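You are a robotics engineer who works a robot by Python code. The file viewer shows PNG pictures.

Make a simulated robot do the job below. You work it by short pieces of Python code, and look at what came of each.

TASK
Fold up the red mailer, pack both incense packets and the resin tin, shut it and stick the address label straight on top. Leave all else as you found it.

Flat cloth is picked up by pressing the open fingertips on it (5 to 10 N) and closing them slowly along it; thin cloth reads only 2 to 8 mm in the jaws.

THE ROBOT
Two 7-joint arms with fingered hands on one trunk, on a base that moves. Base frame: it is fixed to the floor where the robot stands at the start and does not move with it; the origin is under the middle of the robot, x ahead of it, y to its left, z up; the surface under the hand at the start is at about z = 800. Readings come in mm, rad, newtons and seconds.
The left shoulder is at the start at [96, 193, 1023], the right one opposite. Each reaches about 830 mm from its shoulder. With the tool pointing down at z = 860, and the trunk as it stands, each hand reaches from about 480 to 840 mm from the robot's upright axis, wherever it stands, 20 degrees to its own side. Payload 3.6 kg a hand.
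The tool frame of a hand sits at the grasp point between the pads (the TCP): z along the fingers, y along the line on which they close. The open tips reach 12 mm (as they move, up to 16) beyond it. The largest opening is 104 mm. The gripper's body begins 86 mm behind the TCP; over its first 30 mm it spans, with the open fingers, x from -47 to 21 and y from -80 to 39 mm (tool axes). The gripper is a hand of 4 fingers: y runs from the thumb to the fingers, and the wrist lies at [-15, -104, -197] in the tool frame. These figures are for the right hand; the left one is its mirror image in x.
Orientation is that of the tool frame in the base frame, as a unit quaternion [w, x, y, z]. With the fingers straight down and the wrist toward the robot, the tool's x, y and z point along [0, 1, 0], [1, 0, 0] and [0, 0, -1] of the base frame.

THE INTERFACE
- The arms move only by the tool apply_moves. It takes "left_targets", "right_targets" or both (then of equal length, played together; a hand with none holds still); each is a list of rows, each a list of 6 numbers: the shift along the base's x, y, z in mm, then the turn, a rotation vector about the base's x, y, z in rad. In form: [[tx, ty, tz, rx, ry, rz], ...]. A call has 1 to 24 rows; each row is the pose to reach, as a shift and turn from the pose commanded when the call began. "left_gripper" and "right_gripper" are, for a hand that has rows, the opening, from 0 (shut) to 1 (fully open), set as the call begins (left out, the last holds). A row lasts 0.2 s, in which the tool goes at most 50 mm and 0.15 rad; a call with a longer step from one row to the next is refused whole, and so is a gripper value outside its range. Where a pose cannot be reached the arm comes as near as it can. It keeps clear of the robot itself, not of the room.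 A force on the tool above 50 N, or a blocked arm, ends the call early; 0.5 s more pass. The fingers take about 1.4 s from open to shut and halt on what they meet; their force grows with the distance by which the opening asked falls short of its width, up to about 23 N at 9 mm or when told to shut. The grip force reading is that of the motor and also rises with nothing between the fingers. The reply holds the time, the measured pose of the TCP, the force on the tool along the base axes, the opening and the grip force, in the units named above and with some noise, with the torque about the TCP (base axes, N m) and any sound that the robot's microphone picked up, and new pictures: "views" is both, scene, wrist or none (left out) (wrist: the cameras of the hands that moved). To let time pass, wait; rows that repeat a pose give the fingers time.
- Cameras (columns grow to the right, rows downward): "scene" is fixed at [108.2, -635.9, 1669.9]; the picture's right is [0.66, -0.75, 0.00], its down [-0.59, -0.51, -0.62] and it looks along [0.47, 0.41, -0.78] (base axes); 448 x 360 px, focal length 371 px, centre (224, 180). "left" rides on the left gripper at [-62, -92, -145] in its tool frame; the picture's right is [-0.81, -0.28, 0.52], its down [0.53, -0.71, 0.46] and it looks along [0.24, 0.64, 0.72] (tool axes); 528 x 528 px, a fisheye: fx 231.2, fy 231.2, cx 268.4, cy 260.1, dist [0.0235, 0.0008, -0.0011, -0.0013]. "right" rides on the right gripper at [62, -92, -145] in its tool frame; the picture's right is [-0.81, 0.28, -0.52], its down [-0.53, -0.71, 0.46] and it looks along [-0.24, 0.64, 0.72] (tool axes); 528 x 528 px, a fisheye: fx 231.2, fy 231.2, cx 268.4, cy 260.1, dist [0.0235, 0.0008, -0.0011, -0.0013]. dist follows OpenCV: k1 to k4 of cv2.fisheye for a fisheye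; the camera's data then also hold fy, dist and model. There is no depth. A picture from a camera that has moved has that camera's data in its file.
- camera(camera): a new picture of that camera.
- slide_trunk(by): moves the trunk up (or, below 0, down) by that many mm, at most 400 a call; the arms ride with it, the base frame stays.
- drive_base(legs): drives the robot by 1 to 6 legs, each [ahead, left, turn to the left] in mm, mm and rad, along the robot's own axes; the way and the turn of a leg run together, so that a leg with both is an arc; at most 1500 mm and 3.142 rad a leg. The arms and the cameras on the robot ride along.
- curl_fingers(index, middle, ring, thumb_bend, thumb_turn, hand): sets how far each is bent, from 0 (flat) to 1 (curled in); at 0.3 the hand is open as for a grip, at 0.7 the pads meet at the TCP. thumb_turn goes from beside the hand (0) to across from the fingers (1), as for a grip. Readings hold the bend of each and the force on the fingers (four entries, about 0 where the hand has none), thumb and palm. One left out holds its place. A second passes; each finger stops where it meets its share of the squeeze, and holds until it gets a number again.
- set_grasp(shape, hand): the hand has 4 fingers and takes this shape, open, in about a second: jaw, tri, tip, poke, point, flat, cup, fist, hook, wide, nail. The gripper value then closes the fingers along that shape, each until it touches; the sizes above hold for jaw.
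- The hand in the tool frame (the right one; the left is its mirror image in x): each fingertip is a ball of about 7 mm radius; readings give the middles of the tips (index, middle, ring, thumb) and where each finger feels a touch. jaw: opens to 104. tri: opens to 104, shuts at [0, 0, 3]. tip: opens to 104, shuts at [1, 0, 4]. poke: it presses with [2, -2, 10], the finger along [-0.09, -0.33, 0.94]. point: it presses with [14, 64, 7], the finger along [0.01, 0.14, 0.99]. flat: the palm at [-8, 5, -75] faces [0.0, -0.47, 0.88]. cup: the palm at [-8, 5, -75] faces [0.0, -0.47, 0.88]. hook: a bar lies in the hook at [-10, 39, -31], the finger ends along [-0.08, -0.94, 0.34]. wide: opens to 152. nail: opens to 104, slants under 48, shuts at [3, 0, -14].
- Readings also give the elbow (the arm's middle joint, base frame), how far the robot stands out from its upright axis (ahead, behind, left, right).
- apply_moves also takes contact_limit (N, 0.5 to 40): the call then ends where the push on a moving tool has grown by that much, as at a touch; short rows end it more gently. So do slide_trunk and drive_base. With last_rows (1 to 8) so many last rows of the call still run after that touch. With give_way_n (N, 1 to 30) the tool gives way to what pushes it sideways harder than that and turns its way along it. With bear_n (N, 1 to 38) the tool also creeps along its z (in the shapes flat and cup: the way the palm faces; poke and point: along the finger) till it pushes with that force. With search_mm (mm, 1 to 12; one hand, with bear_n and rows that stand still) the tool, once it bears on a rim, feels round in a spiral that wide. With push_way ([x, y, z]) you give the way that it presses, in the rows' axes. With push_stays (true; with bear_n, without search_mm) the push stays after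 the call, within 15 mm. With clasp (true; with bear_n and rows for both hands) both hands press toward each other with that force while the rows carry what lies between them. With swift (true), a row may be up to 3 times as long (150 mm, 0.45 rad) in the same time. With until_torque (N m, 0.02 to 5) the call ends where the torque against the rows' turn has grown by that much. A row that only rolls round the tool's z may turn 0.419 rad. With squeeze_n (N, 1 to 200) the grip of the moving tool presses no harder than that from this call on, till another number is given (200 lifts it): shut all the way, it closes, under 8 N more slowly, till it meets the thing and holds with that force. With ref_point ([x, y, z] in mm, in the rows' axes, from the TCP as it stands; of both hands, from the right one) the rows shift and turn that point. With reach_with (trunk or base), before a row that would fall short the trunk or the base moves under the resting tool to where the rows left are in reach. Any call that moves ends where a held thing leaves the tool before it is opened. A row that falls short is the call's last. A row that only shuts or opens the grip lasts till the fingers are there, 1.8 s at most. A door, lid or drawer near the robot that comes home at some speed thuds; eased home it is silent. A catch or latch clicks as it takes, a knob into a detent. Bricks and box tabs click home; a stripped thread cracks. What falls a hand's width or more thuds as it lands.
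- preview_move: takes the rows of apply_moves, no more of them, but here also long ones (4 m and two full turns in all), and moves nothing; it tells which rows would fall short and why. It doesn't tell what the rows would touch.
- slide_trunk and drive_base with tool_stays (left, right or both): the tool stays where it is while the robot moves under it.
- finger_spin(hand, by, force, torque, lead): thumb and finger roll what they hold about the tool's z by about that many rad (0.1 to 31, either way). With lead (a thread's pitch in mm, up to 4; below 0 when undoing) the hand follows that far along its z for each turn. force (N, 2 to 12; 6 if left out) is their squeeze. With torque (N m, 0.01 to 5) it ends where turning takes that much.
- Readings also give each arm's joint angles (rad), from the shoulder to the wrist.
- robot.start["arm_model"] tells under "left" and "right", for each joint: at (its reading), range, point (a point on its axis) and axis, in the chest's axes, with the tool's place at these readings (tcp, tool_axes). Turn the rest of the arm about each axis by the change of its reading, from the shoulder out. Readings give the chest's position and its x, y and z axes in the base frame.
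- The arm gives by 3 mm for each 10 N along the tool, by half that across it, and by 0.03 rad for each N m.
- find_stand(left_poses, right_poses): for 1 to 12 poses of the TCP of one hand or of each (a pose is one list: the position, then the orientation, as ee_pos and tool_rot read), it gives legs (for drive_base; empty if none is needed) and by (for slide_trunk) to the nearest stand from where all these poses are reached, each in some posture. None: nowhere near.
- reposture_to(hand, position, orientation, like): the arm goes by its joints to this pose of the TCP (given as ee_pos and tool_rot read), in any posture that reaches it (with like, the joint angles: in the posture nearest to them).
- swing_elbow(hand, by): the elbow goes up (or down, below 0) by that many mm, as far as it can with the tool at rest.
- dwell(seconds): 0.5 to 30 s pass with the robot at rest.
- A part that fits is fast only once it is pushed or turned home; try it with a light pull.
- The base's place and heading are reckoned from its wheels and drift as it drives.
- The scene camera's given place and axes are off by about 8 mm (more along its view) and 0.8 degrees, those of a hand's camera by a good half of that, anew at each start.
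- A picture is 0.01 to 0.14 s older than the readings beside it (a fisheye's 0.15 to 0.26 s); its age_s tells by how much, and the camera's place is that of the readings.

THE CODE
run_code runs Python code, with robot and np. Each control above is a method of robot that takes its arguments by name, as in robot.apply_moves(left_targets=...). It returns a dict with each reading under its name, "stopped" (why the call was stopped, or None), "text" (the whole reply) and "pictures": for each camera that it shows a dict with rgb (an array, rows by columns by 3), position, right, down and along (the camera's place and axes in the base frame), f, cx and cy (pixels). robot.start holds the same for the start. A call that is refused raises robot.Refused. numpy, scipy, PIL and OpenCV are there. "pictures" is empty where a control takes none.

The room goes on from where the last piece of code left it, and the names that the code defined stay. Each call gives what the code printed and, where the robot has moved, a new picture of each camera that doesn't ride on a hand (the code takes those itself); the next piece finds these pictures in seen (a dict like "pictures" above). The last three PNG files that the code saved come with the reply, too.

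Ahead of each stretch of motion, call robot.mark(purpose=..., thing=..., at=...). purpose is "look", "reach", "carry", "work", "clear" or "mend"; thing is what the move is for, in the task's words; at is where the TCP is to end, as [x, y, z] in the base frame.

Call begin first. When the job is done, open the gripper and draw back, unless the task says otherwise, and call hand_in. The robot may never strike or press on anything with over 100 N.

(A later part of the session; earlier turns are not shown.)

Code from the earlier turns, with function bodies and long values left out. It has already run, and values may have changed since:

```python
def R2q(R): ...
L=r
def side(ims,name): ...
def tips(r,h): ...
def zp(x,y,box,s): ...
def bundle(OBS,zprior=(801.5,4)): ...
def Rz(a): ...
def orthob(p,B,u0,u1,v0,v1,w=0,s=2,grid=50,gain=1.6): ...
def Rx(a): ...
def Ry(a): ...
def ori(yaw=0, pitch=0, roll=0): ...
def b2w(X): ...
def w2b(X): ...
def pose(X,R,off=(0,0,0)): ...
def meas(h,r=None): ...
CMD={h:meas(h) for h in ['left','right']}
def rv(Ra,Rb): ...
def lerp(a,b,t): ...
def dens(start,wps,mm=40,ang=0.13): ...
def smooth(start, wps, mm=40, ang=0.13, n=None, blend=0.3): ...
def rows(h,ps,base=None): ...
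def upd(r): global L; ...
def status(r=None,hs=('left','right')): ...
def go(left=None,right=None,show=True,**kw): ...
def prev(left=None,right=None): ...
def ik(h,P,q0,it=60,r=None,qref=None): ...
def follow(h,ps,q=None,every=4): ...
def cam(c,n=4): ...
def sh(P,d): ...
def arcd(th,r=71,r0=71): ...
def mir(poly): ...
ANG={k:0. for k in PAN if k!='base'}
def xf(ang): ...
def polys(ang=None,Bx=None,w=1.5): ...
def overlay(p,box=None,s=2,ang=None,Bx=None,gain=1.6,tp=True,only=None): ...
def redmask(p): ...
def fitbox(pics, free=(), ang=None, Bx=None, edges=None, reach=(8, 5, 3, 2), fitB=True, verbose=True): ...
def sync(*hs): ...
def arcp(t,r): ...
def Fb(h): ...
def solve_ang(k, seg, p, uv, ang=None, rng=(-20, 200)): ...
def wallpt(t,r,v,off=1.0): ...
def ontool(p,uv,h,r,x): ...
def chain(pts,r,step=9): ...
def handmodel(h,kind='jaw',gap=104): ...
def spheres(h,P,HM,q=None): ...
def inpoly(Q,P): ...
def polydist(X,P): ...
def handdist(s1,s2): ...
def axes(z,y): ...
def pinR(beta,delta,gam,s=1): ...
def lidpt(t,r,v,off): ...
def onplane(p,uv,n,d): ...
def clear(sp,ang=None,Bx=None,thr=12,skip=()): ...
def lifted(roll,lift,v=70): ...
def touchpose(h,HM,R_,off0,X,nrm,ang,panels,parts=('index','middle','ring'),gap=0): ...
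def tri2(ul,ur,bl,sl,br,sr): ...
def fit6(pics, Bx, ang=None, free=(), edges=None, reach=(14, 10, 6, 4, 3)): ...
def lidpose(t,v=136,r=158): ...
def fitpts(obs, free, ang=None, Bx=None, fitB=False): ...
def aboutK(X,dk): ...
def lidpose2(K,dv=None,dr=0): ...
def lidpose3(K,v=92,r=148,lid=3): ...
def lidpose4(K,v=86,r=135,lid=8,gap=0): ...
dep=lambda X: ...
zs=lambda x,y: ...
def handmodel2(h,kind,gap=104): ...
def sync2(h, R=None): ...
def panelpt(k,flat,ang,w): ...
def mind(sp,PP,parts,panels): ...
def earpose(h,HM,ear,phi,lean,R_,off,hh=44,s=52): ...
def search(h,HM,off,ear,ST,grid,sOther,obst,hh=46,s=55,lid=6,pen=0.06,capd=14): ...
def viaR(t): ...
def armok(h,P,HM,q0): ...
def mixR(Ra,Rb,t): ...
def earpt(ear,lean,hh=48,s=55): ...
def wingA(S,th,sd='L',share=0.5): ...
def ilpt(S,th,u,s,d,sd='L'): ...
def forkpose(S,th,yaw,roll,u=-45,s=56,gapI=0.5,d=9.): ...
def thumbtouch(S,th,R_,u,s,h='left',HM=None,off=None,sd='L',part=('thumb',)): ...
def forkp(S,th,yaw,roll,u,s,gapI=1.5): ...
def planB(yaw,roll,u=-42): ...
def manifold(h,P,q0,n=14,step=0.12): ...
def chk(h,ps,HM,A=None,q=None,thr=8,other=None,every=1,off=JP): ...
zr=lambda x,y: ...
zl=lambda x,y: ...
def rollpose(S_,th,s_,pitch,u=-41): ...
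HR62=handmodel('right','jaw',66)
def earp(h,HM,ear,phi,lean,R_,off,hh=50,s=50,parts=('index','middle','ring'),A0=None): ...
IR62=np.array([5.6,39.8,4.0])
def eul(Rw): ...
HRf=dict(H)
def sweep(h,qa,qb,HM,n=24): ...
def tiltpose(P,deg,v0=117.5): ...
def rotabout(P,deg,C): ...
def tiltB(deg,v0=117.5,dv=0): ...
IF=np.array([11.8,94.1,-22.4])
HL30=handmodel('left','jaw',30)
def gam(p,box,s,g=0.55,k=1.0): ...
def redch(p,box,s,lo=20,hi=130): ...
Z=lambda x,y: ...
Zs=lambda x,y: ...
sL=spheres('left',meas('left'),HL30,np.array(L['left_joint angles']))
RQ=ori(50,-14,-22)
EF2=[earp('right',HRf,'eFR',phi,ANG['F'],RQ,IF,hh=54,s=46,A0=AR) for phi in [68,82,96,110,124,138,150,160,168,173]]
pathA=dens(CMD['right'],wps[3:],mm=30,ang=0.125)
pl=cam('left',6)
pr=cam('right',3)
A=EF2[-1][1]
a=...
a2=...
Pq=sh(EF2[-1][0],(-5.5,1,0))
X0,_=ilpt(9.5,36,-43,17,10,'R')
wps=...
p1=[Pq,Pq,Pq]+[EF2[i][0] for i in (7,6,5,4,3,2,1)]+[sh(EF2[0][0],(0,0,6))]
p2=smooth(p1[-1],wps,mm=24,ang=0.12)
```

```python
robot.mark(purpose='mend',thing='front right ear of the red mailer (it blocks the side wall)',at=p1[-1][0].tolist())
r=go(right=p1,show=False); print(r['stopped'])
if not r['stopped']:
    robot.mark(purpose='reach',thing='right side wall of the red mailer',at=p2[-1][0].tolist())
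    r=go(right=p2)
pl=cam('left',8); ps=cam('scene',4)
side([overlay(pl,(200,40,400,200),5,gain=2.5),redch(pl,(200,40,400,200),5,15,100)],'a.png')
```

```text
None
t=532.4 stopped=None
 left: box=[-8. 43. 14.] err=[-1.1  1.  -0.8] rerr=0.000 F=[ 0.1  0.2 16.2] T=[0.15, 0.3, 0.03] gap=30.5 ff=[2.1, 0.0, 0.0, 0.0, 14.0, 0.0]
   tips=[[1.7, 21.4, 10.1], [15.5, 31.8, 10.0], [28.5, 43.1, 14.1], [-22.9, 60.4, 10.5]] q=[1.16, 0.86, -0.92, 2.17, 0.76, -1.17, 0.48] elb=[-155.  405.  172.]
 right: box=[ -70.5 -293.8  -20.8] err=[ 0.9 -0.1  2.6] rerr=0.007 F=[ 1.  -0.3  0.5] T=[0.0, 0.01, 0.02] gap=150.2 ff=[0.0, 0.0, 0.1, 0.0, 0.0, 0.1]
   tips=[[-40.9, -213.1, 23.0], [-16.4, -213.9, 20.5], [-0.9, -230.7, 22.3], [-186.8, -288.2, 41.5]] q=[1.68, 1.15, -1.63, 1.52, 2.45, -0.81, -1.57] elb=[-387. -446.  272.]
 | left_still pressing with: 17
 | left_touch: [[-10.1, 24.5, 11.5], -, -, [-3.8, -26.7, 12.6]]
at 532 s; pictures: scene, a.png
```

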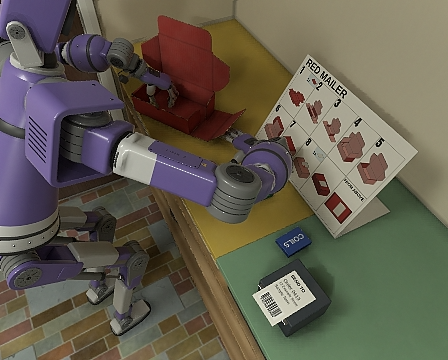

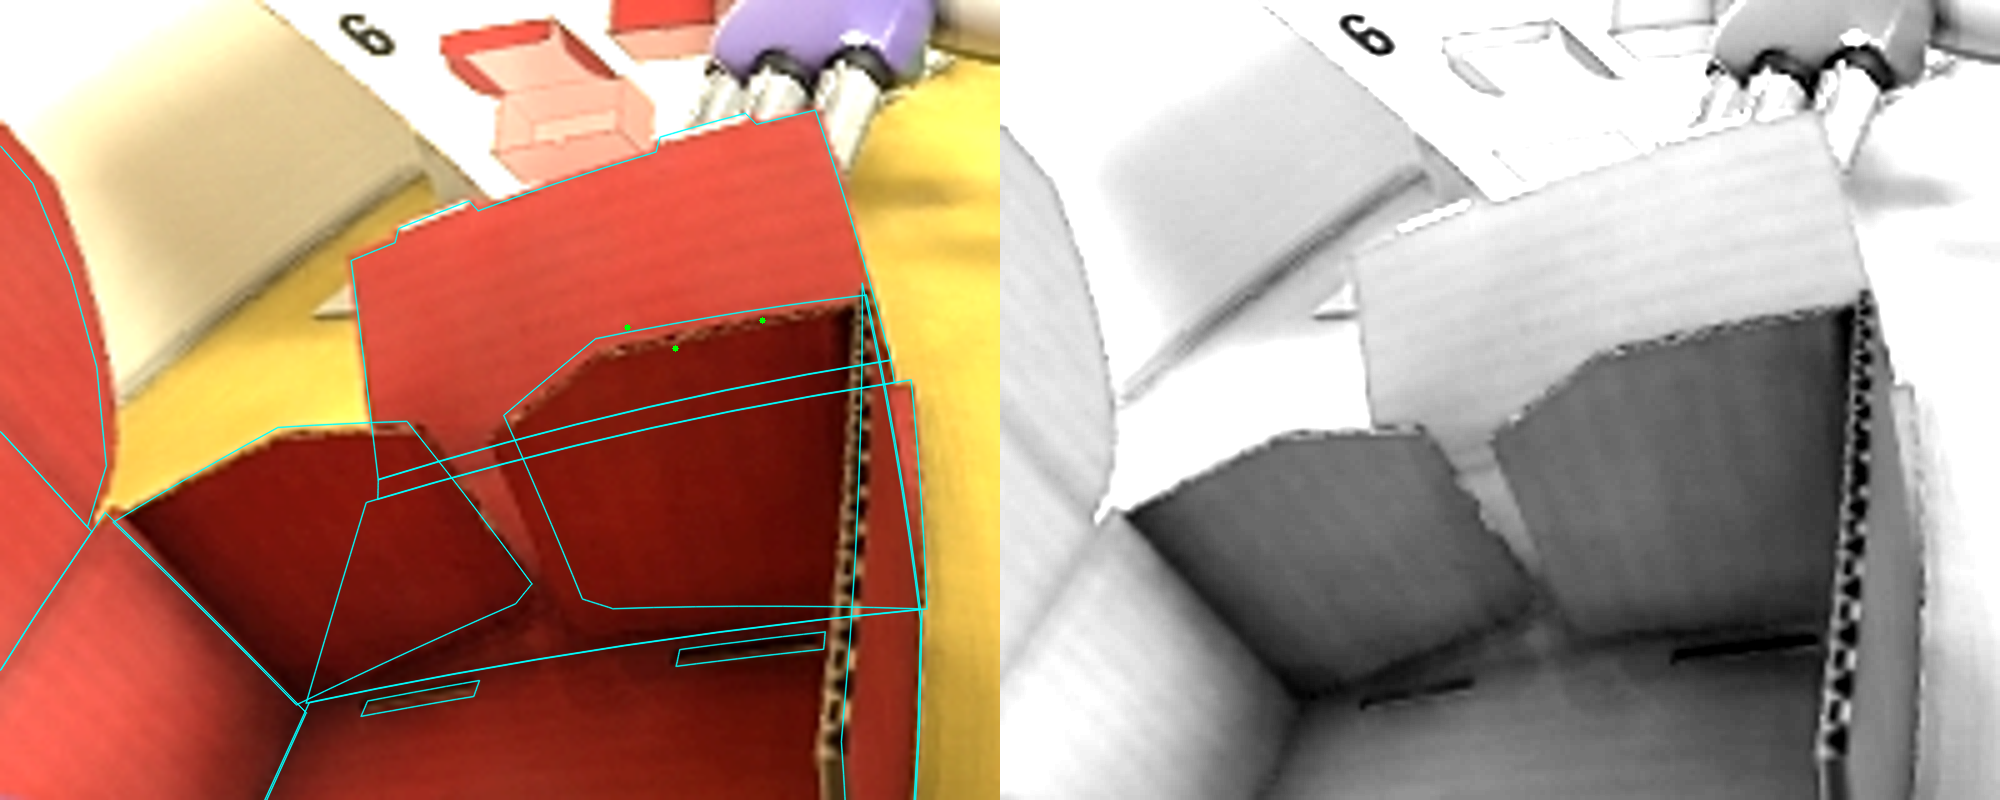

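```python
ANG.update(eFR=90)
wps=[]; As=[]
for S_,th,s_,hd,pt in [(14,40,14,63,14),(22,42,13,63,14),(30,44,12,63,13),(38,45,11,64,13),(46,46,11,64,12),(54,47,10,65,11),(61,48,10,65,10),(68,48,10,66,9)]:
    X,A=ilpt(S_,th,-42,s_,8.0,'R'); wps.append(pose(X,ori(hd,pt,0),IF)); As.append(A)
chk('right',wps,HRf,A=As,off=IF,thr=6)
robot.mark(purpose='work',thing='right side wall of the red mailer',at=wps[-1][0].tolist())
r=go(right=dens(CMD['right'],wps,mm=14)+[wps[-1]]*2)
ps=cam('scene',4); pl=cam('left',5)
A=As[-1]
side([overlay(ps,(150,40,290,160),6.5,A),overlay(pl,(200,0,420,200),4.5,A,gain=2.2)],'a.png')
```

```text
0 [ -42. -206.   29.] e 0 [ 1.7  1.1 -1.6  1.5  2.4 -0.8 -1.5]  index-IR:-2 middle-IR:0 
  1 [ -42. -200.   41.] e 0 [ 1.7  1.2 -1.6  1.6  2.4 -0.8 -1.5]  index-IR:-2 middle-PR:5 middle-IR:0 
  2 [ -42. -193.   51.] e 0 [ 1.8  1.2 -1.7  1.6  2.4 -0.8 -1.4]  index-PR:5 index-IR:-1 middle-PR:4 middle-IR:-1 
  3 [ -42. -185.   61.] e 0 [ 1.8  1.2 -1.7  1.7  2.3 -0.8 -1.4]  index-PR:4 index-IR:-2 middle-PR:2 middle-IR:-1 
  4 [ -42. -176.   70.] e 0 [ 1.8  1.2 -1.7  1.7  2.3 -0.8 -1.3]  index-PR:4 index-IR:-1 middle-PR:2 middle-IR:-2 
  5 [ -42. -166.   77.] e 0 [ 1.9  1.2 -1.7  1.7  2.3 -0.8 -1.3]  index-PR:4 index-IR:-1 middle-PR:1 middle-IR:-3 
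  6 [ -42. -156.   82.] e 0 [ 1.9  1.2 -1.7  1.8  2.2 -0.8 -1.2]  index-PR:4 index-IR:-2 middle-PR:0 middle-IR:-3 
  7 [ -42. -146.   86.] e 0 [ 1.9  1.1 -1.7  1.8  2.2 -0.8 -1.1]  index-PR:4 index-IR:-2 middle-PR:0 middle-IR:-4 
t=534.9 stopped=None
 left: box=[-8.  42.8 13.6] err=[-1.1  0.8 -1.2] rerr=0.002 F=[-1.6  0.6 15.6] T=[0.17, 0.34, 0.02] gap=33.4 ff=[0.6, 0.5, 0.1, 0.0, 15.0, 0.0]
   tips=[[0.6, 20.3, 10.3], [15.6, 31.6, 9.6], [28.5, 42.9, 13.6], [-23.5, 61.6, 11.4]] q=[1.17, 0.86, -0.92, 2.17, 0.76, -1.18, 0.48] elb=[-154.  402.  172.]
 right: box=[ -66.8 -231.5   50.4] err=[0.8 0.9 0.8] rerr=0.013 F=[-0.1 -1.7  2.1] T=[0.21, -0.03, -0.04] gap=150.5 ff=[0.0, 2.1, 0.1, 0.0, 0.0, 0.0]
   tips=[[-40.5, -146.6, 86.2], [-16.0, -144.7, 85.4], [0.7, -162.2, 86.8], [-181.2, -227.5, 116.0]] q=[1.94, 1.14, -1.72, 1.8, 2.18, -0.78, -1.13] elb=[-373. -448.  310.]
 | left_mean force: [-1.17, 0.99, 17.17]
 | left_still pressing with: 17
 | left_touch: [[-9.5, 24.4, 12.0], [7.5, 21.1, 11.5], -, [-3.9, -27.7, 11.7]]
 | right_mean force: [0.24, -1.12, 0.56]
 | right_touch: [-, [-6.3, 113.0, -17.9], -, -]
at 535 s; pictures: scene, a.png
```

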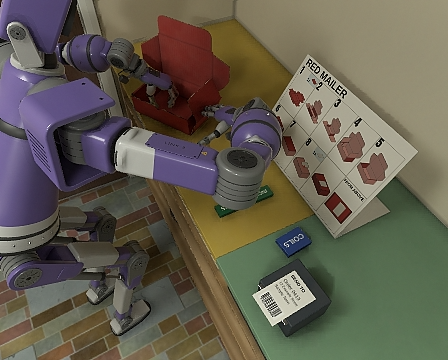

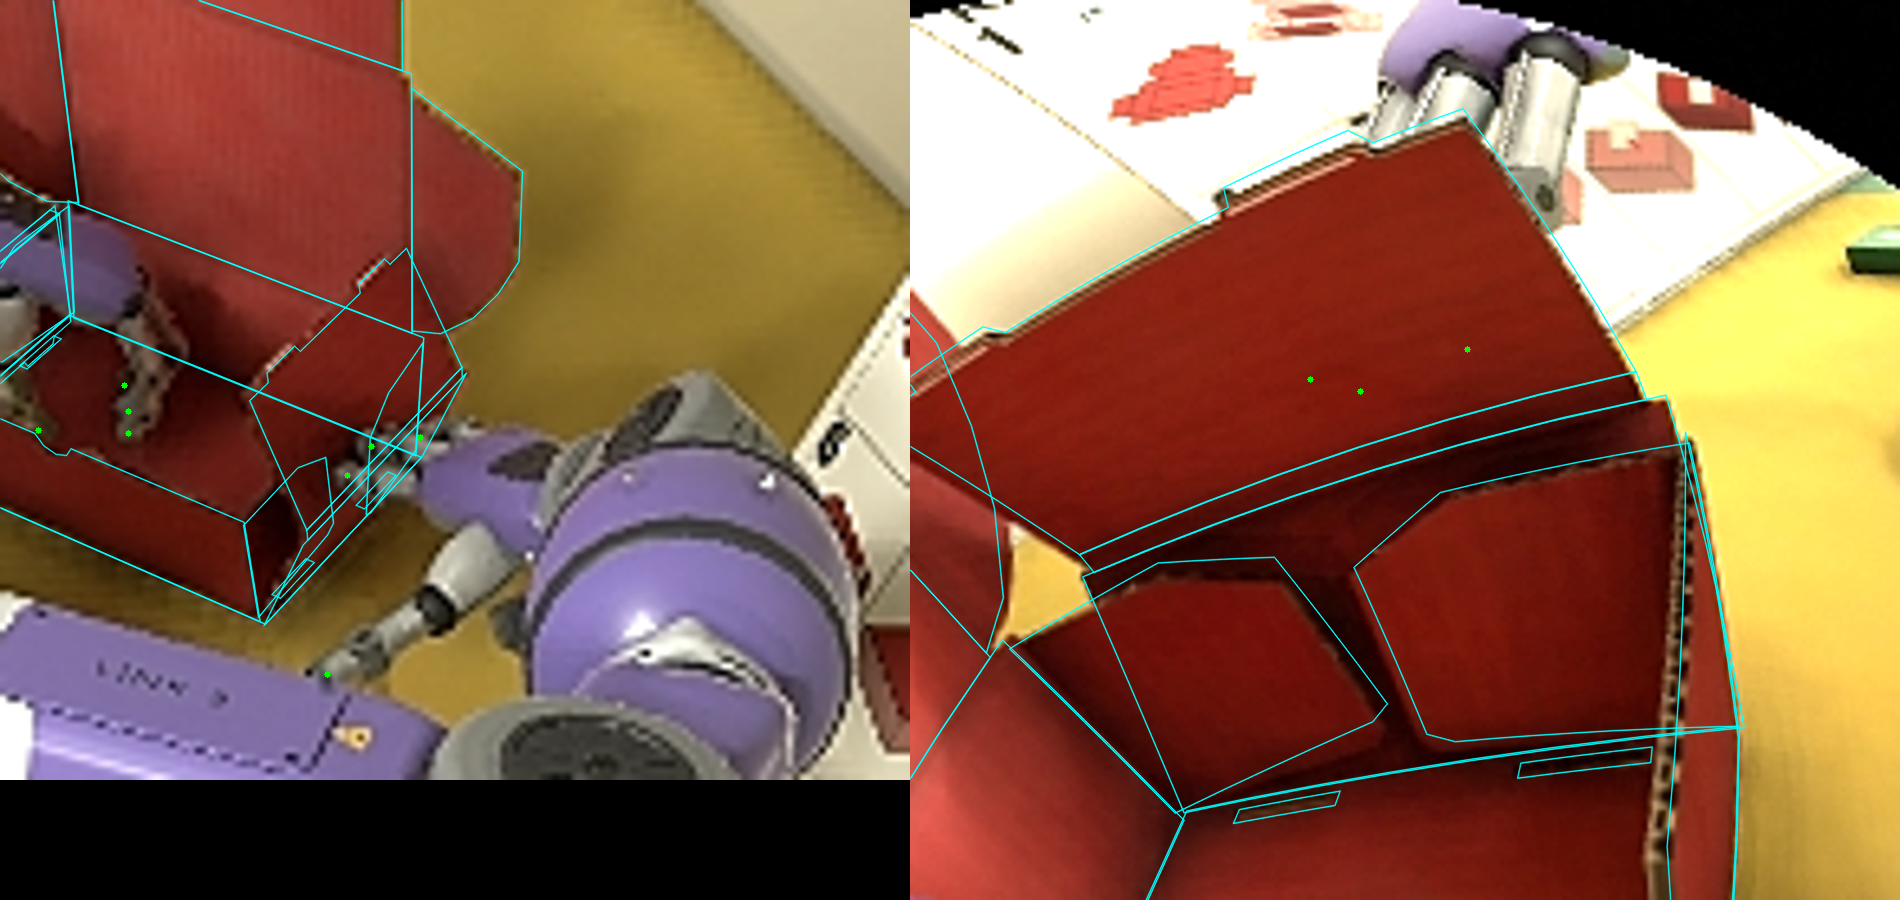

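```python
def tipb(b): return np.array([np.interp(b,[0.02,0.25,0.3,0.45],[-9.6,-10.3,-11,-11]),np.interp(b,[0.02,0.25,0.3,0.45],[104,68,59,40]),np.interp(b,[0.02,0.25,0.3,0.45],[-17.4,1,4,4])])
Xe,Ae=ilpt(80,68,-41,36,8,'R'); Pend=pose(Xe,ori(88,20,0),IR62); print(Xe.round(0),w2b(Pend[0]).round(0))
P0=CMD['right']; T0=w2b(P0[0])
Pm=pose(T0+(10,30,14),ori(75,11,0))
pathS=[lerp(P0,Pm,t) for t in (0.1,0.3,0.5,0.75,1)]+[lerp(Pm,Pend,t) for t in (0.15,0.32,0.5,0.68,0.85,1)]
for rate in (0.17,0.29,0.6):
    print(rate,[w2b(P[0]+P[1]@tipb(min(0.45,0.02+rate*0.2*(i+1))))[1:].round(0).astype(int).tolist() for i,P in enumerate(pathS)])
for S_,th in [(42,38),(55,45),(68,50),(80,68),(90,70),(90,90)]:
    print(S_,th,[ilpt(S_,th,0,s_,8,'R')[0][1:].round(0).astype(int).tolist() for s_ in (0,35,69)])
chk('right',pathS,HR62,A=Ae,off=IR62,other=sL)
```

```text
[ -41. -100.  103.] [ -37. -139.   94.]
0.17 [[-146, 81], [-143, 81], [-140, 81], [-136, 82], [-132, 82], [-127, 85], [-120, 88], [-114, 91], [-106, 97], [-99, 102], [-94, 106]]
0.29 [[-149, 79], [-149, 76], [-150, 73], [-149, 71], [-150, 71], [-147, 75], [-142, 80], [-133, 85], [-121, 92], [-110, 98], [-100, 103]]
0.6 [[-157, 72], [-166, 63], [-175, 61], [-175, 63], [-167, 67], [-156, 73], [-145, 79], [-133, 85], [-121, 92], [-110, 98], [-100, 103]]
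42 38 [[-181, 53], [-187, 88], [-193, 121]]
55 45 [[-167, 68], [-161, 102], [-155, 135]]
68 50 [[-150, 78], [-134, 109], [-118, 139]]
80 68 [[-131, 84], [-101, 103], [-72, 121]]
90 70 [[-116, 86], [-83, 98], [-51, 109]]
90 90 [[-112, 85], [-77, 85], [-43, 85]]
  0 [ -56. -190.   53.] e 0 [ 1.9  1.1 -1.7  1.8  2.2 -0.8 -1.1]   192
  1 [ -55. -184.   57.] e 0 [ 1.9  1.1 -1.7  1.8  2.2 -0.8 -1.2]   185
  2 [ -55. -178.   60.] e 0 [ 1.9  1.1 -1.7  1.8  2.2 -0.8 -1.2]   179
  3 [ -54. -170.   63.] e 0 [ 1.9  1.1 -1.7  1.8  2.2 -0.9 -1.2]   171
  4 [ -53. -162.   67.] e 0 [ 1.9  1.  -1.7  1.7  2.3 -0.9 -1.2]   163
  5 [ -51. -153.   73.] e 0 [ 1.9  1.  -1.7  1.7  2.3 -0.9 -1.3]   152
  6 [ -49. -142.   79.] e 0 [ 1.9  1.  -1.7  1.7  2.3 -0.9 -1.3]  index-SR:6 index-PR:6 index-IR:7 141
  7 [ -47. -131.   85.] e 0 [ 1.9  1.  -1.6  1.7  2.4 -1.  -1.3]  index-SR:5 index-PR:0 index-IR:0 middle-SR:5 middle-PR:1 middle-IR:1 ring-PR:6 ring-IR:6 130
  8 [ -45. -120.   92.] e 0 [ 1.9  0.9 -1.6  1.6  2.4 -1.  -1.4]  index-PR:7 index-IR:0 middle-PR:6 middle-IR:0 ring-IR:4 119
  9 [ -43. -109.   98.] e 0 [ 1.9  0.9 -1.6  1.6  2.4 -1.  -1.4]  index-IR:-1 middle-IR:-1 ring-IR:4 109
  10 [ -41. -100.  103.] e 0 [ 1.9  0.9 -1.6  1.6  2.4 -1.1 -1.4]  index-IR:-1 middle-IR:-1 ring-IR:3 99
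at 535 s; pictures: none, as the robot has not moved
```

```python
Pm=pose(T0+(10,28,30),ori(75,11,0))
Xe,Ae=ilpt(82,68,-41,42,8,'R'); Pend=pose(Xe,ori(88,20,0),IR62)
pathS=[lerp(P0,Pm,t) for t in (0.1,0.3,0.5,0.75,1)]+[lerp(Pm,Pend,t) for t in (0.15,0.32,0.5,0.68,0.85,1,1,1)]
print([w2b(P[0]+P[1]@tipb(min(0.45,0.02+0.29*0.2*(i+1))))[1:].round(0).astype(int).tolist() for i,P in enumerate(pathS)])
robot.mark(purpose='work',thing='right side wall of the red mailer',at=Pend[0].tolist())
r=go(right=pathS,right_gripper=0.63,squeeze_n=200); print(r['right_bend'],r['right_fingertips'],r['right_shape'])
ps=cam('scene',4); pl=cam('left',5); pr=cam('right',4)
A=Ae
side([overlay(ps,(150,40,290,160),4.5,A),overlay(pl,(170,0,420,220),2.7,A,gain=2.2),overlay(pr,(120,120,400,400),2.3,A)],'a.png')
```

```text
[[-149, 80], [-150, 81], [-151, 81], [-151, 83], [-152, 87], [-147, 89], [-141, 91], [-130, 95], [-116, 99], [-103, 102], [-92, 106], [-92, 106], [-92, 106]]
t=537.6 stopped=None
 left: box=[-8.  42.8 13.9] err=[-1.1  0.8 -0.9] rerr=0.002 F=[-1.1  1.7 16. ] T=[0.21, 0.32, -0.03] gap=31.5 ff=[0.0, 1.5, 0.0, 0.0, 14.8, 0.0]
   tips=[[1.7, 21.8, 10.6], [15.6, 31.6, 9.9], [28.5, 42.9, 13.9], [-22.3, 60.7, 10.5]] q=[1.17, 0.86, -0.92, 2.17, 0.76, -1.18, 0.47] elb=[-154.  402.  172.]
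 right: box=[ -34.9 -129.4   96. ] err=[1.8 0.8 0.1] rerr=0.007 F=[-0.7 -0.9  0.9] T=[0.0, 0.03, -0.02] gap=66.3 ff=[0.8, 0.0, 0.0, 0.0, 0.0, 0.0]
   tips=[[-39.3, -90.3, 106.4], [-21.9, -89.8, 106.1], [-6.7, -91.9, 110.5], [-36.7, -166.4, 79.5]] q=[1.89, 0.85, -1.57, 1.6, 2.42, -1.03, -1.38] elb=[-291. -408.  290.]
 | left_mean force: [-1.07, 0.19, 16.64]
 | left_still pressing with: 17
 | left_touch: [-, [8.8, 21.8, 12.3], -, [-4.1, -27.8, 11.6]]
 | right_mean force: [0.6, -0.68, 0.78]
 | right_touch: [[8.8, 43.0, 12.0], -, -, -]
[0.45, 0.44, 0.44, 0.44, 0.99] [[6.0, 40.1, 3.5], [-11.3, 41.1, 4.2], [-26.6, 41.3, -0.4], [0.2, -40.5, 2.8]] jaw
at 538 s; pictures: scene, a.png
```

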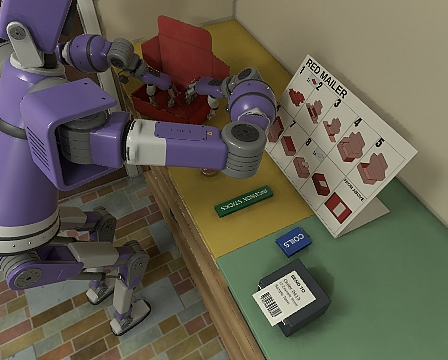

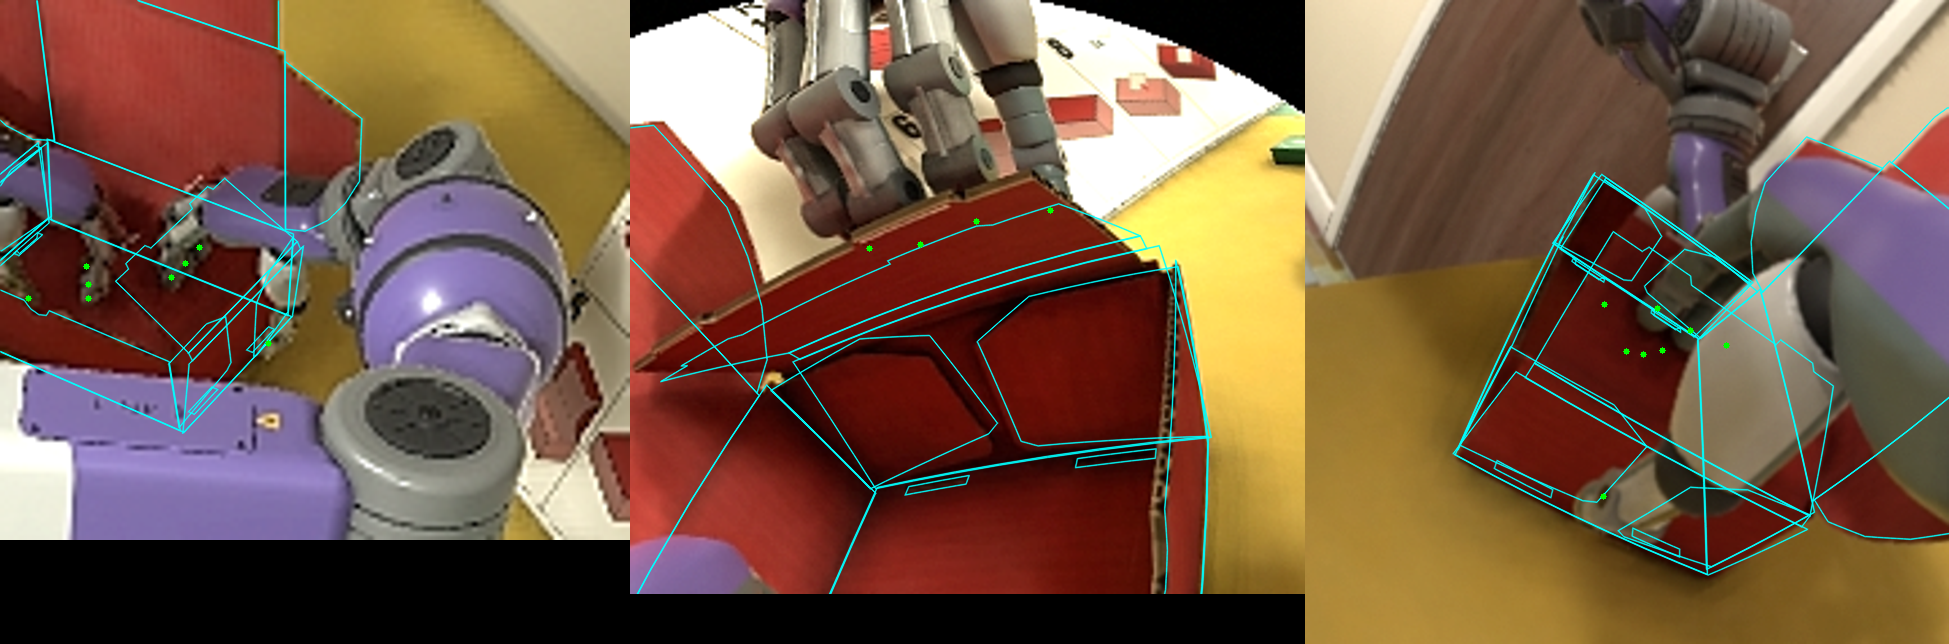

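```python
ANG.update(eFR=90,eKR=88)
HR42=handmodel('right','jaw',42); IR42=HR42['index'][-1,:3]; TR42=HR42['thumb'][-1,:3]; print(IR42,TR42)
sL=spheres('left',meas('left'),HL30,np.array(L['left_joint angles']))
RS=[(89,62,44,24),(89,76,45,25),(89,90,46,22),(88,103,46,14),(87,116,46,4),(86,129,45,-5),(85,140,44,-12),(84,150,43,-16)]
wps=[];As=[]
for S_,th,s_,pt in RS:
    X,A=ilpt(S_,th,-40,s_,7.7,'R'); P=pose(X,ori(89,pt,0),IR42); wps.append(P); As.append(A); print(S_,th,X.round(0),w2b(P[0]+P[1]@TR42).round(0))
chk('right',wps,HR42,A=As,off=IR42,other=sL,thr=5)
PPl=lambda A:min((polydist(np.vstack(list(sL.values()))[:,:3],polys(A)['IR'])-np.vstack(list(sL.values()))[:,3]))
print([round(PPl(A)) for A in As])
```

```text
[ 6.     27.5962  3.5962] [  0.     -29.       2.5962]
89 62 [-40. -80. 106.] [ -35. -132.   84.]
89 76 [-40. -72.  97.] [ -35. -124.   74.]
89 90 [-40. -67.  86.] [ -35. -120.   66.]
88 103 [-40. -67.  76.] [ -35. -123.   63.]
87 116 [-40. -70.  65.] [ -35. -126.   62.]
86 129 [-40. -75.  56.] [ -35. -131.   62.]
85 140 [-40. -80.  50.] [ -35. -136.   62.]
84 150 [-40. -86.  44.] [ -35. -141.   61.]
  0 [-40. -80. 106.] e 0 [ 1.9  0.8 -1.5  1.6  2.5 -1.  -1.4]  index-IR:-2 middle-IR:-2 ring-IR:2 80
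  1 [-40. -72.  97.] e 0 [ 1.8  0.8 -1.5  1.6  2.5 -1.  -1.4]  index-IR:-2 middle-IR:-2 ring-IR:2 thumb-eFR:2 thumb-SR:-3 thumb-PR:-3 thumb-IR:2 71
  2 [-40. -67.  86.] e 0 [ 1.9  0.8 -1.6  1.6  2.4 -1.  -1.4]  index-IR:-2 middle-IR:-2 ring-IR:2 thumb-eFR:-2 thumb-SR:-7 thumb-PR:-1 thumb-IR:4 65
  3 [-40. -67.  76.] e 0 [ 1.9  0.7 -1.7  1.6  2.3 -0.9 -1.3]  index-IR:-2 middle-IR:-2 ring-IR:2 thumb-eFR:0 thumb-SR:-5 thumb-PR:-1 61
  4 [-40. -70.  65.] e 0 [ 2.1  0.7 -1.8  1.7  2.1 -0.9 -1.1]  index-IR:-2 middle-IR:-2 ring-IR:2 thumb-eFR:4 thumb-SR:-3 thumb-PR:0 56
  5 [-40. -75.  56.] e 0 [ 2.1  0.6 -1.8  1.7  2.  -0.9 -0.9]  index-IR:-2 middle-IR:-2 ring-IR:2 thumb-SR:1 thumb-PR:2 54
  6 [-40. -80.  50.] e 0 [ 2.2  0.6 -1.9  1.7  1.9 -1.  -0.8]  index-IR:-2 middle-IR:-2 ring-IR:2 thumb-SR:4 thumb-PR:4 55
  7 [-40. -86.  44.] e 0 [ 2.2  0.5 -1.9  1.7  1.9 -1.  -0.8]  index-IR:-2 middle-IR:-2 ring-IR:1 58
[62, 53, 50, 52, 56, 66, 77, 89]
at 538 s; pictures: none, as the robot has not moved
```

```python
HR44=handmodel('right','jaw',44); IR44=HR44['index'][-1,:3]; TR44=HR44['thumb'][-1,:3]
RS=[(89,62,38,22),(89,76,39,23),(89,90,40,20),(88,103,41,13),(88,116,42,4),(87,129,43,-5),(86,140,43,-11),(85,150,43,-14)]
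wps=[];As=[]
for S_,th,s_,pt in RS:
    X,A=ilpt(S_,th,-40,s_,7.7,'R'); P=pose(X,ori(89,pt,0),IR44); wps.append(P); As.append(A); print(S_,th,X.round(0),w2b(P[0]+P[1]@TR44).round(0))
path=[lerp(CMD['right'],wps[0],0.5)]+dens(wps[0],wps,mm=9,ang=0.1)+[wps[-1]]*2; print(len(path))
robot.mark(purpose='work',thing='right inner wall of the red mailer',at=wps[-1][0].tolist())
r=go(right=path,right_gripper=0.425)
ps=cam('scene',4); pl=cam('left',6); pr=cam('right',4)
A=As[-1]
side([overlay(pl,(200,20,420,220),4.5,A,gain=2.2),overlay(pr,(120,120,400,400),3.2,A)],'a.png')
```

```text
89 62 [-40. -85. 103.] [ -35. -140.   82.]
89 76 [-40. -78.  95.] [ -35. -133.   73.]
89 90 [-40. -73.  86.] [ -35. -129.   67.]
88 103 [-40. -72.  77.] [ -35. -130.   64.]
88 116 [-40. -72.  66.] [ -35. -131.   63.]
87 129 [-40. -75.  57.] [ -35. -134.   63.]
86 140 [-40. -80.  50.] [ -35. -138.   62.]
85 150 [-40. -86.  44.] [ -35. -142.   59.]
17
t=541.5 stopped=None
 left: box=[-8.  42.7 14. ] err=[-1.1  0.7 -0.8] rerr=0.003 F=[-0.6 -0.1 19.1] T=[0.22, 0.32, -0.02] gap=30.8 ff=[0.1, 2.2, 0.0, 0.0, 16.4, 0.0]
   tips=[[1.6, 21.7, 10.8], [15.0, 32.9, 9.4], [28.5, 42.7, 14.1], [-22.3, 60.7, 10.5]] q=[1.17, 0.86, -0.92, 2.18, 0.76, -1.18, 0.48] elb=[-154.  405.  168.]
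 right: box=[ -34.2 -113.2   55. ] err=[ 0.3 -0.6  0.8] rerr=0.005 F=[0.6 2.2 1.4] T=[0.06, 0.02, 0.06] gap=44.6 ff=[0.9, 1.4, 0.0, 0.1, 0.0, 0.1]
   tips=[[-39.6, -85.9, 44.6], [-22.0, -85.4, 43.4], [-6.8, -85.6, 48.2], [-35.1, -143.2, 59.0]] q=[2.21, 0.58, -1.92, 1.72, 1.92, -0.97, -0.82] elb=[-222. -356.  355.]
 | left_mean force: [-0.63, -0.26, 17.09]
 | left_still pressing with: 17
 | left_touch: [-, [8.2, 20.3, 11.8], -, [-3.8, -27.0, 12.1]]
 | right_mean force: [-0.2, 2.12, 1.83]
 | right_touch: [[6.0, 24.7, 7.8], [-15.0, 28.1, 11.1], -, -]
at 541 s; pictures: scene, a.png
```

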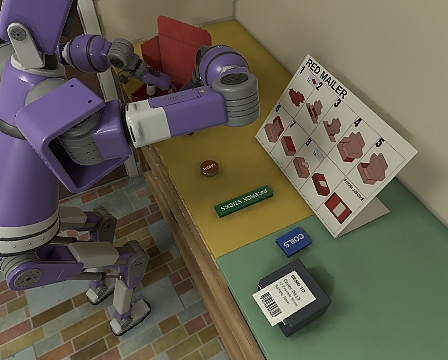

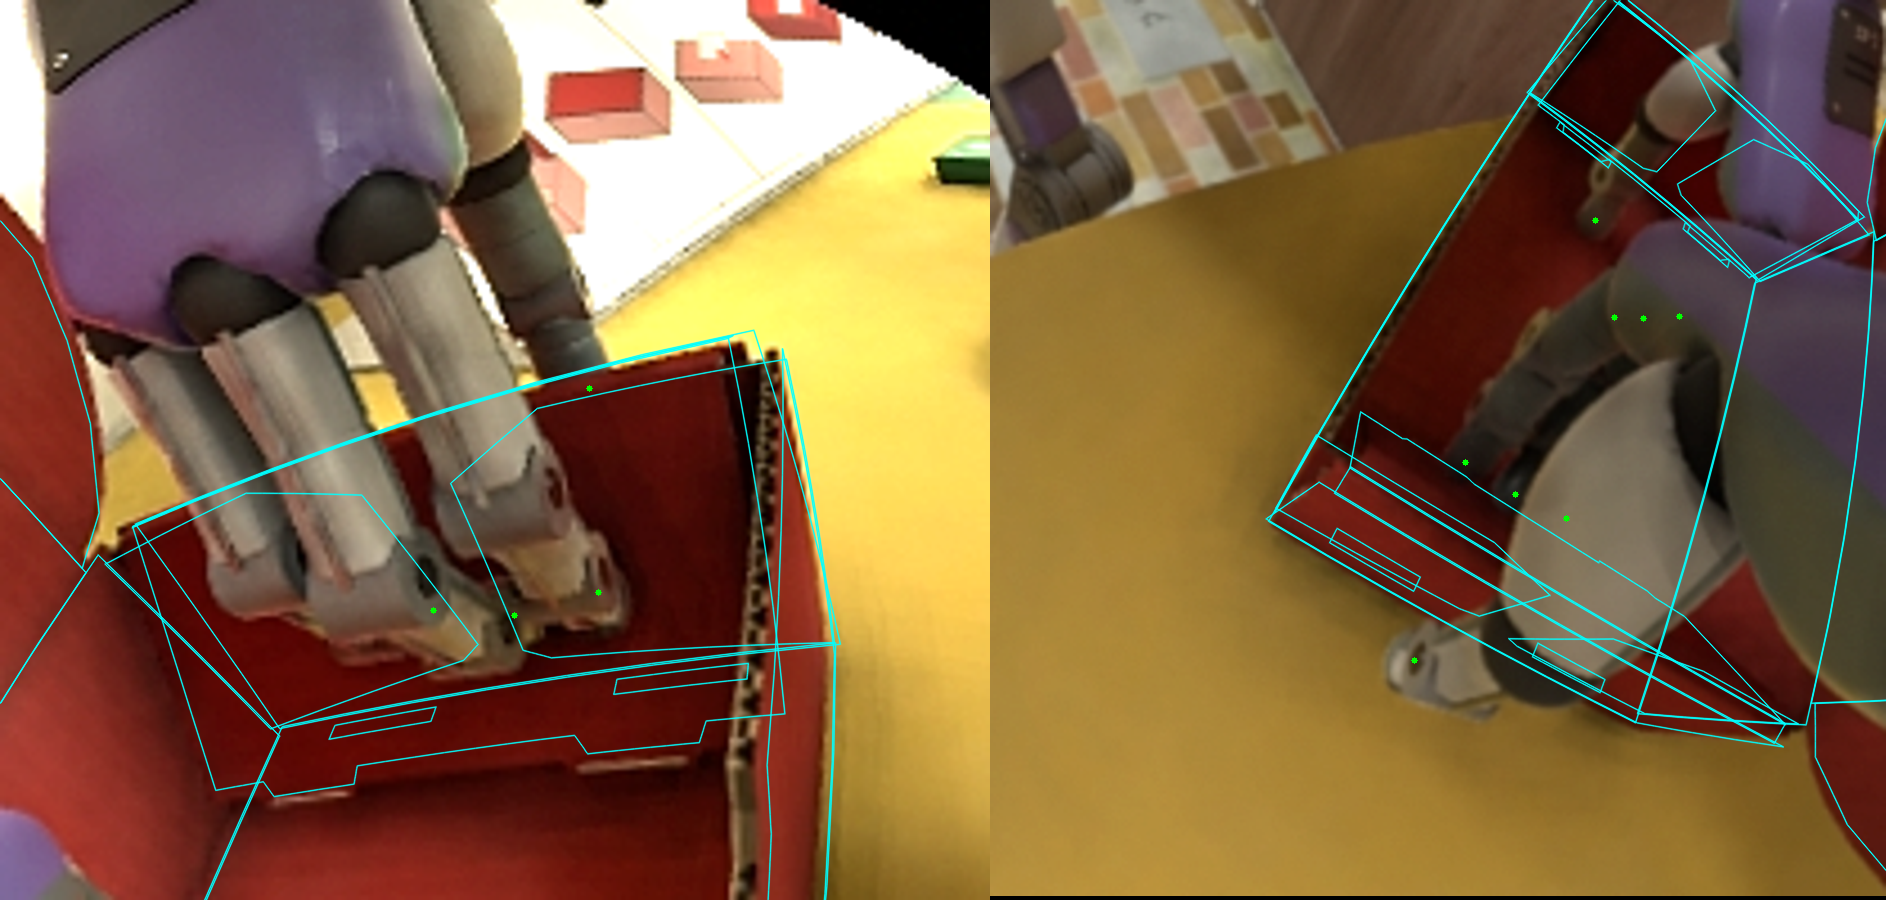

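```python
HR0=handmodel('right','jaw',8)
Pa=pose((-34,-113,46),ori(89,-12,-6)); Pb=pose((-33,-113,38),ori(89,-7,-13)); Pc=pose((-33,-113,35),ori(89,-2,-19))
path=dens(CMD['right'],[Pa,Pb,Pc],mm=6,ang=0.07); n0=len(path); path+=[Pc]*7
Az=wingA(90,180,'R')
chk('right',path[:n0],HR0,A=Az,other=sL,thr=-15)
robot.mark(purpose='work',thing='right inner wall of the red mailer',at=Pc[0].tolist())
r=go(right=path,right_gripper=0.0,squeeze_n=200)
pl=cam('left',8); pr=cam('right',4)
side([overlay(pl,(200,20,420,220),4.5,Az,gain=2.2),redch(pl,(200,60,420,220),4.5,10,90)],'a.png')
```

```text
0 [ -34. -113.   47.] e 0 [ 2.2  0.6 -1.9  1.8  1.9 -0.9 -0.8]   67
  1 [ -34. -114.   43.] e 0 [ 2.2  0.6 -1.9  1.8  1.8 -0.9 -0.8]   68
  2 [ -33. -114.   40.] e 0 [ 2.2  0.7 -1.9  1.8  1.8 -0.8 -0.8]   69
  3 [ -33. -113.   38.] e 0 [ 2.2  0.7 -1.9  1.9  1.8 -0.8 -0.8]   71
  4 [ -32. -113.   35.] e 0 [ 2.2  0.7 -1.9  1.9  1.7 -0.7 -0.8]   73
  5 [ -32. -113.   34.] e 0 [ 2.1  0.8 -1.9  1.9  1.7 -0.6 -0.9]   75
  6 [ -32. -113.   32.] e 0 [ 2.1  0.8 -1.9  1.9  1.7 -0.6 -0.9]   77
t=544.8 stopped=None
 left: box=[-7.2 42.7 14.4] err=[-0.3  0.8 -0.4] rerr=0.002 F=[-0.7  1.1 17.2] T=[0.24, 0.37, 0.0] gap=33.2 ff=[0.1, 1.4, 0.0, 0.0, 15.9, 0.1]
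   tips=[[2.5, 21.7, 11.1], [15.6, 31.3, 10.3], [29.4, 42.8, 14.4], [-22.4, 61.3, 11.5]] q=[1.17, 0.86, -0.92, 2.17, 0.76, -1.18, 0.47] elb=[-153.  403.  173.]
 right: box=[ -30.9 -115.    36. ] err=[ 2.1 -2.   1. ] rerr=0.006 F=[-0.2 -6.2  0.2] T=[0.04, 0.0, 0.04] gap=23.3 ff=[7.8, 1.4, 0.9, 0.0, 17.0, 0.0]
   tips=[[-33.9, -92.5, 30.8], [-19.1, -93.2, 37.8], [-5.3, -95.3, 44.2], [-30.5, -121.5, 35.9]] q=[2.09, 0.81, -1.92, 1.94, 1.69, -0.58, -0.92] elb=[-277. -406.  327.]
 | left_mean force: [-0.66, 0.23, 17.71]
 | left_still pressing with: 17
 | left_touch: [-, [10.3, 21.4, 12.6], -, [-3.7, -28.2, 12.2]]
 | right_mean force: [0.65, -3.85, 0.72]
 | right_touch: [[6.1, 17.5, 4.2], [-10.0, 16.0, 4.3], [-27.2, 14.3, 0.6], [0.1, -2.0, 0.5]]
at 545 s; pictures: scene, a.png
```

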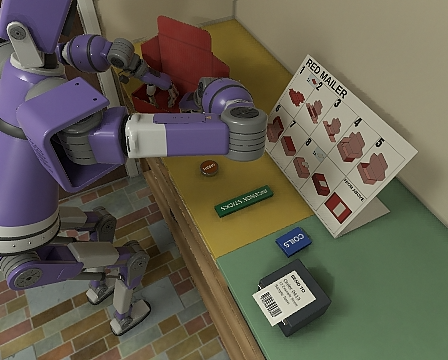

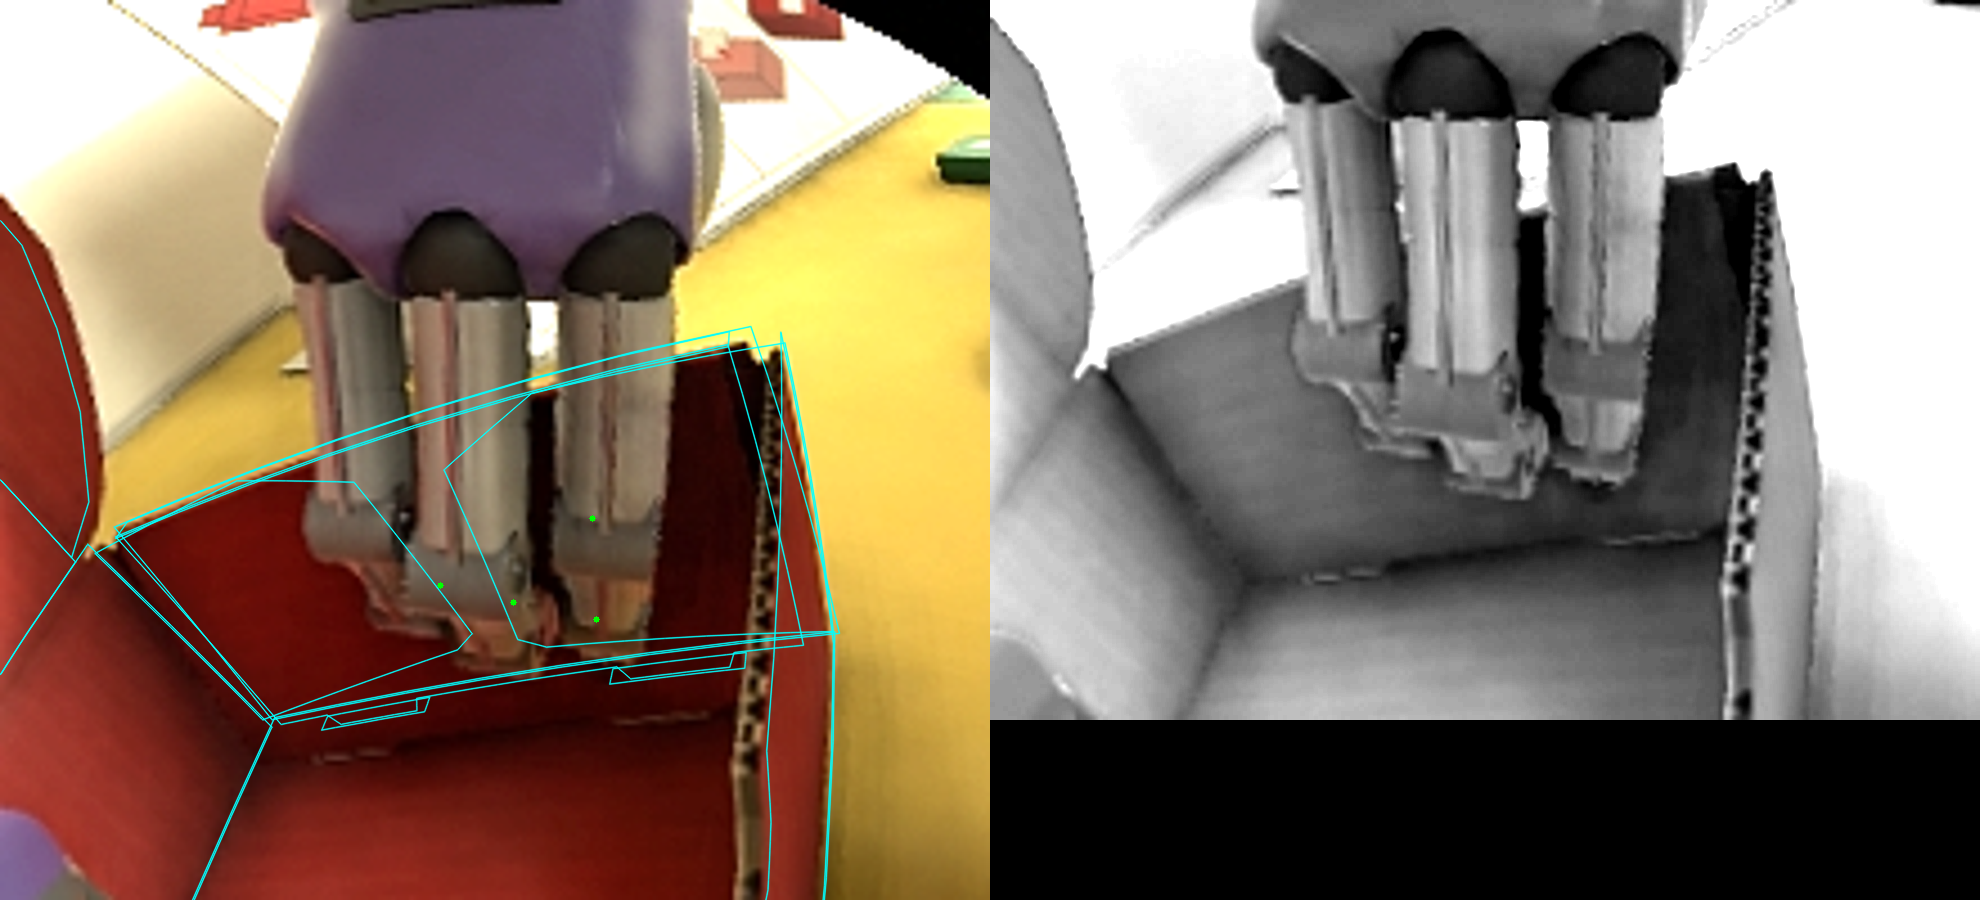

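```python
Pd=pose((-33,-121,37),ori(89,13,-19))
path=dens(CMD['right'],[Pd],mm=2,ang=0.05); path+=[Pd]*5
chk('right',path[:7],HR0,A=Az,other=sL,thr=-15,every=3)
robot.mark(purpose='work',thing='right inner wall of the red mailer',at=Pd[0].tolist())
r=go(right=path)
pl=cam('left',8); pr=cam('right',4)
side([overlay(pl,(200,20,420,220),4.5,Az,gain=2.2),redch(pl,(200,60,420,220),4.5,10,90)],'a.png')
```

```text
2 [ -32. -117.   33.] e 0 [ 2.   0.9 -1.8  1.9  1.9 -0.6 -1.2]   86
  5 [ -32. -120.   34.] e 0 [ 1.9  0.9 -1.7  1.8  2.2 -0.7 -1.5]   95
  6 [ -32. -120.   34.] e 0 [ 1.9  0.9 -1.7  1.8  2.2 -0.7 -1.5]   95
t=547.5 stopped=None
 left: box=[-6.5 43.  15.7] err=[0.4 1.  0.9] rerr=0.008 F=[-1.8  3.  17.2] T=[-0.1, 0.13, -0.03] gap=30.5 ff=[9.1, 0.0, 0.0, 0.0, 8.6, 0.0]
   tips=[[3.4, 22.0, 12.7], [17.4, 32.3, 12.0], [30.0, 43.1, 15.9], [-21.8, 61.6, 12.6]] q=[1.16, 0.87, -0.92, 2.18, 0.76, -1.17, 0.48] elb=[-155.  407.  172.]
 right: box=[ -31.1 -120.    35.9] err=[ 1.9  1.  -1.1] rerr=0.004 F=[ 0.3  0.3 -5.2] T=[-0.18, 0.07, 0.09] gap=14.7 ff=[8.4, 4.2, 4.1, 0.0, 15.9, 0.1]
   tips=[[-37.0, -102.1, 35.3], [-21.4, -101.2, 41.5], [-7.2, -101.7, 49.0], [-31.0, -121.0, 34.3]] q=[1.87, 0.9, -1.7, 1.8, 2.18, -0.66, -1.53] elb=[-306. -419.  282.]
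 | left_mean force: [-0.98, 1.49, 17.53]
 | left_still pressing with: 17
 | left_touch: [[-9.4, 22.8, 12.3], -, -, [-3.7, -26.4, 12.0]]
 | right_mean force: [-0.96, 1.32, -4.81]
 | right_touch: [[5.9, 14.6, 1.9], [-10.9, 13.7, 0.8], [-27.4, 13.8, -2.5], [0.6, 4.3, 1.4]]
at 548 s; pictures: scene, a.png
```

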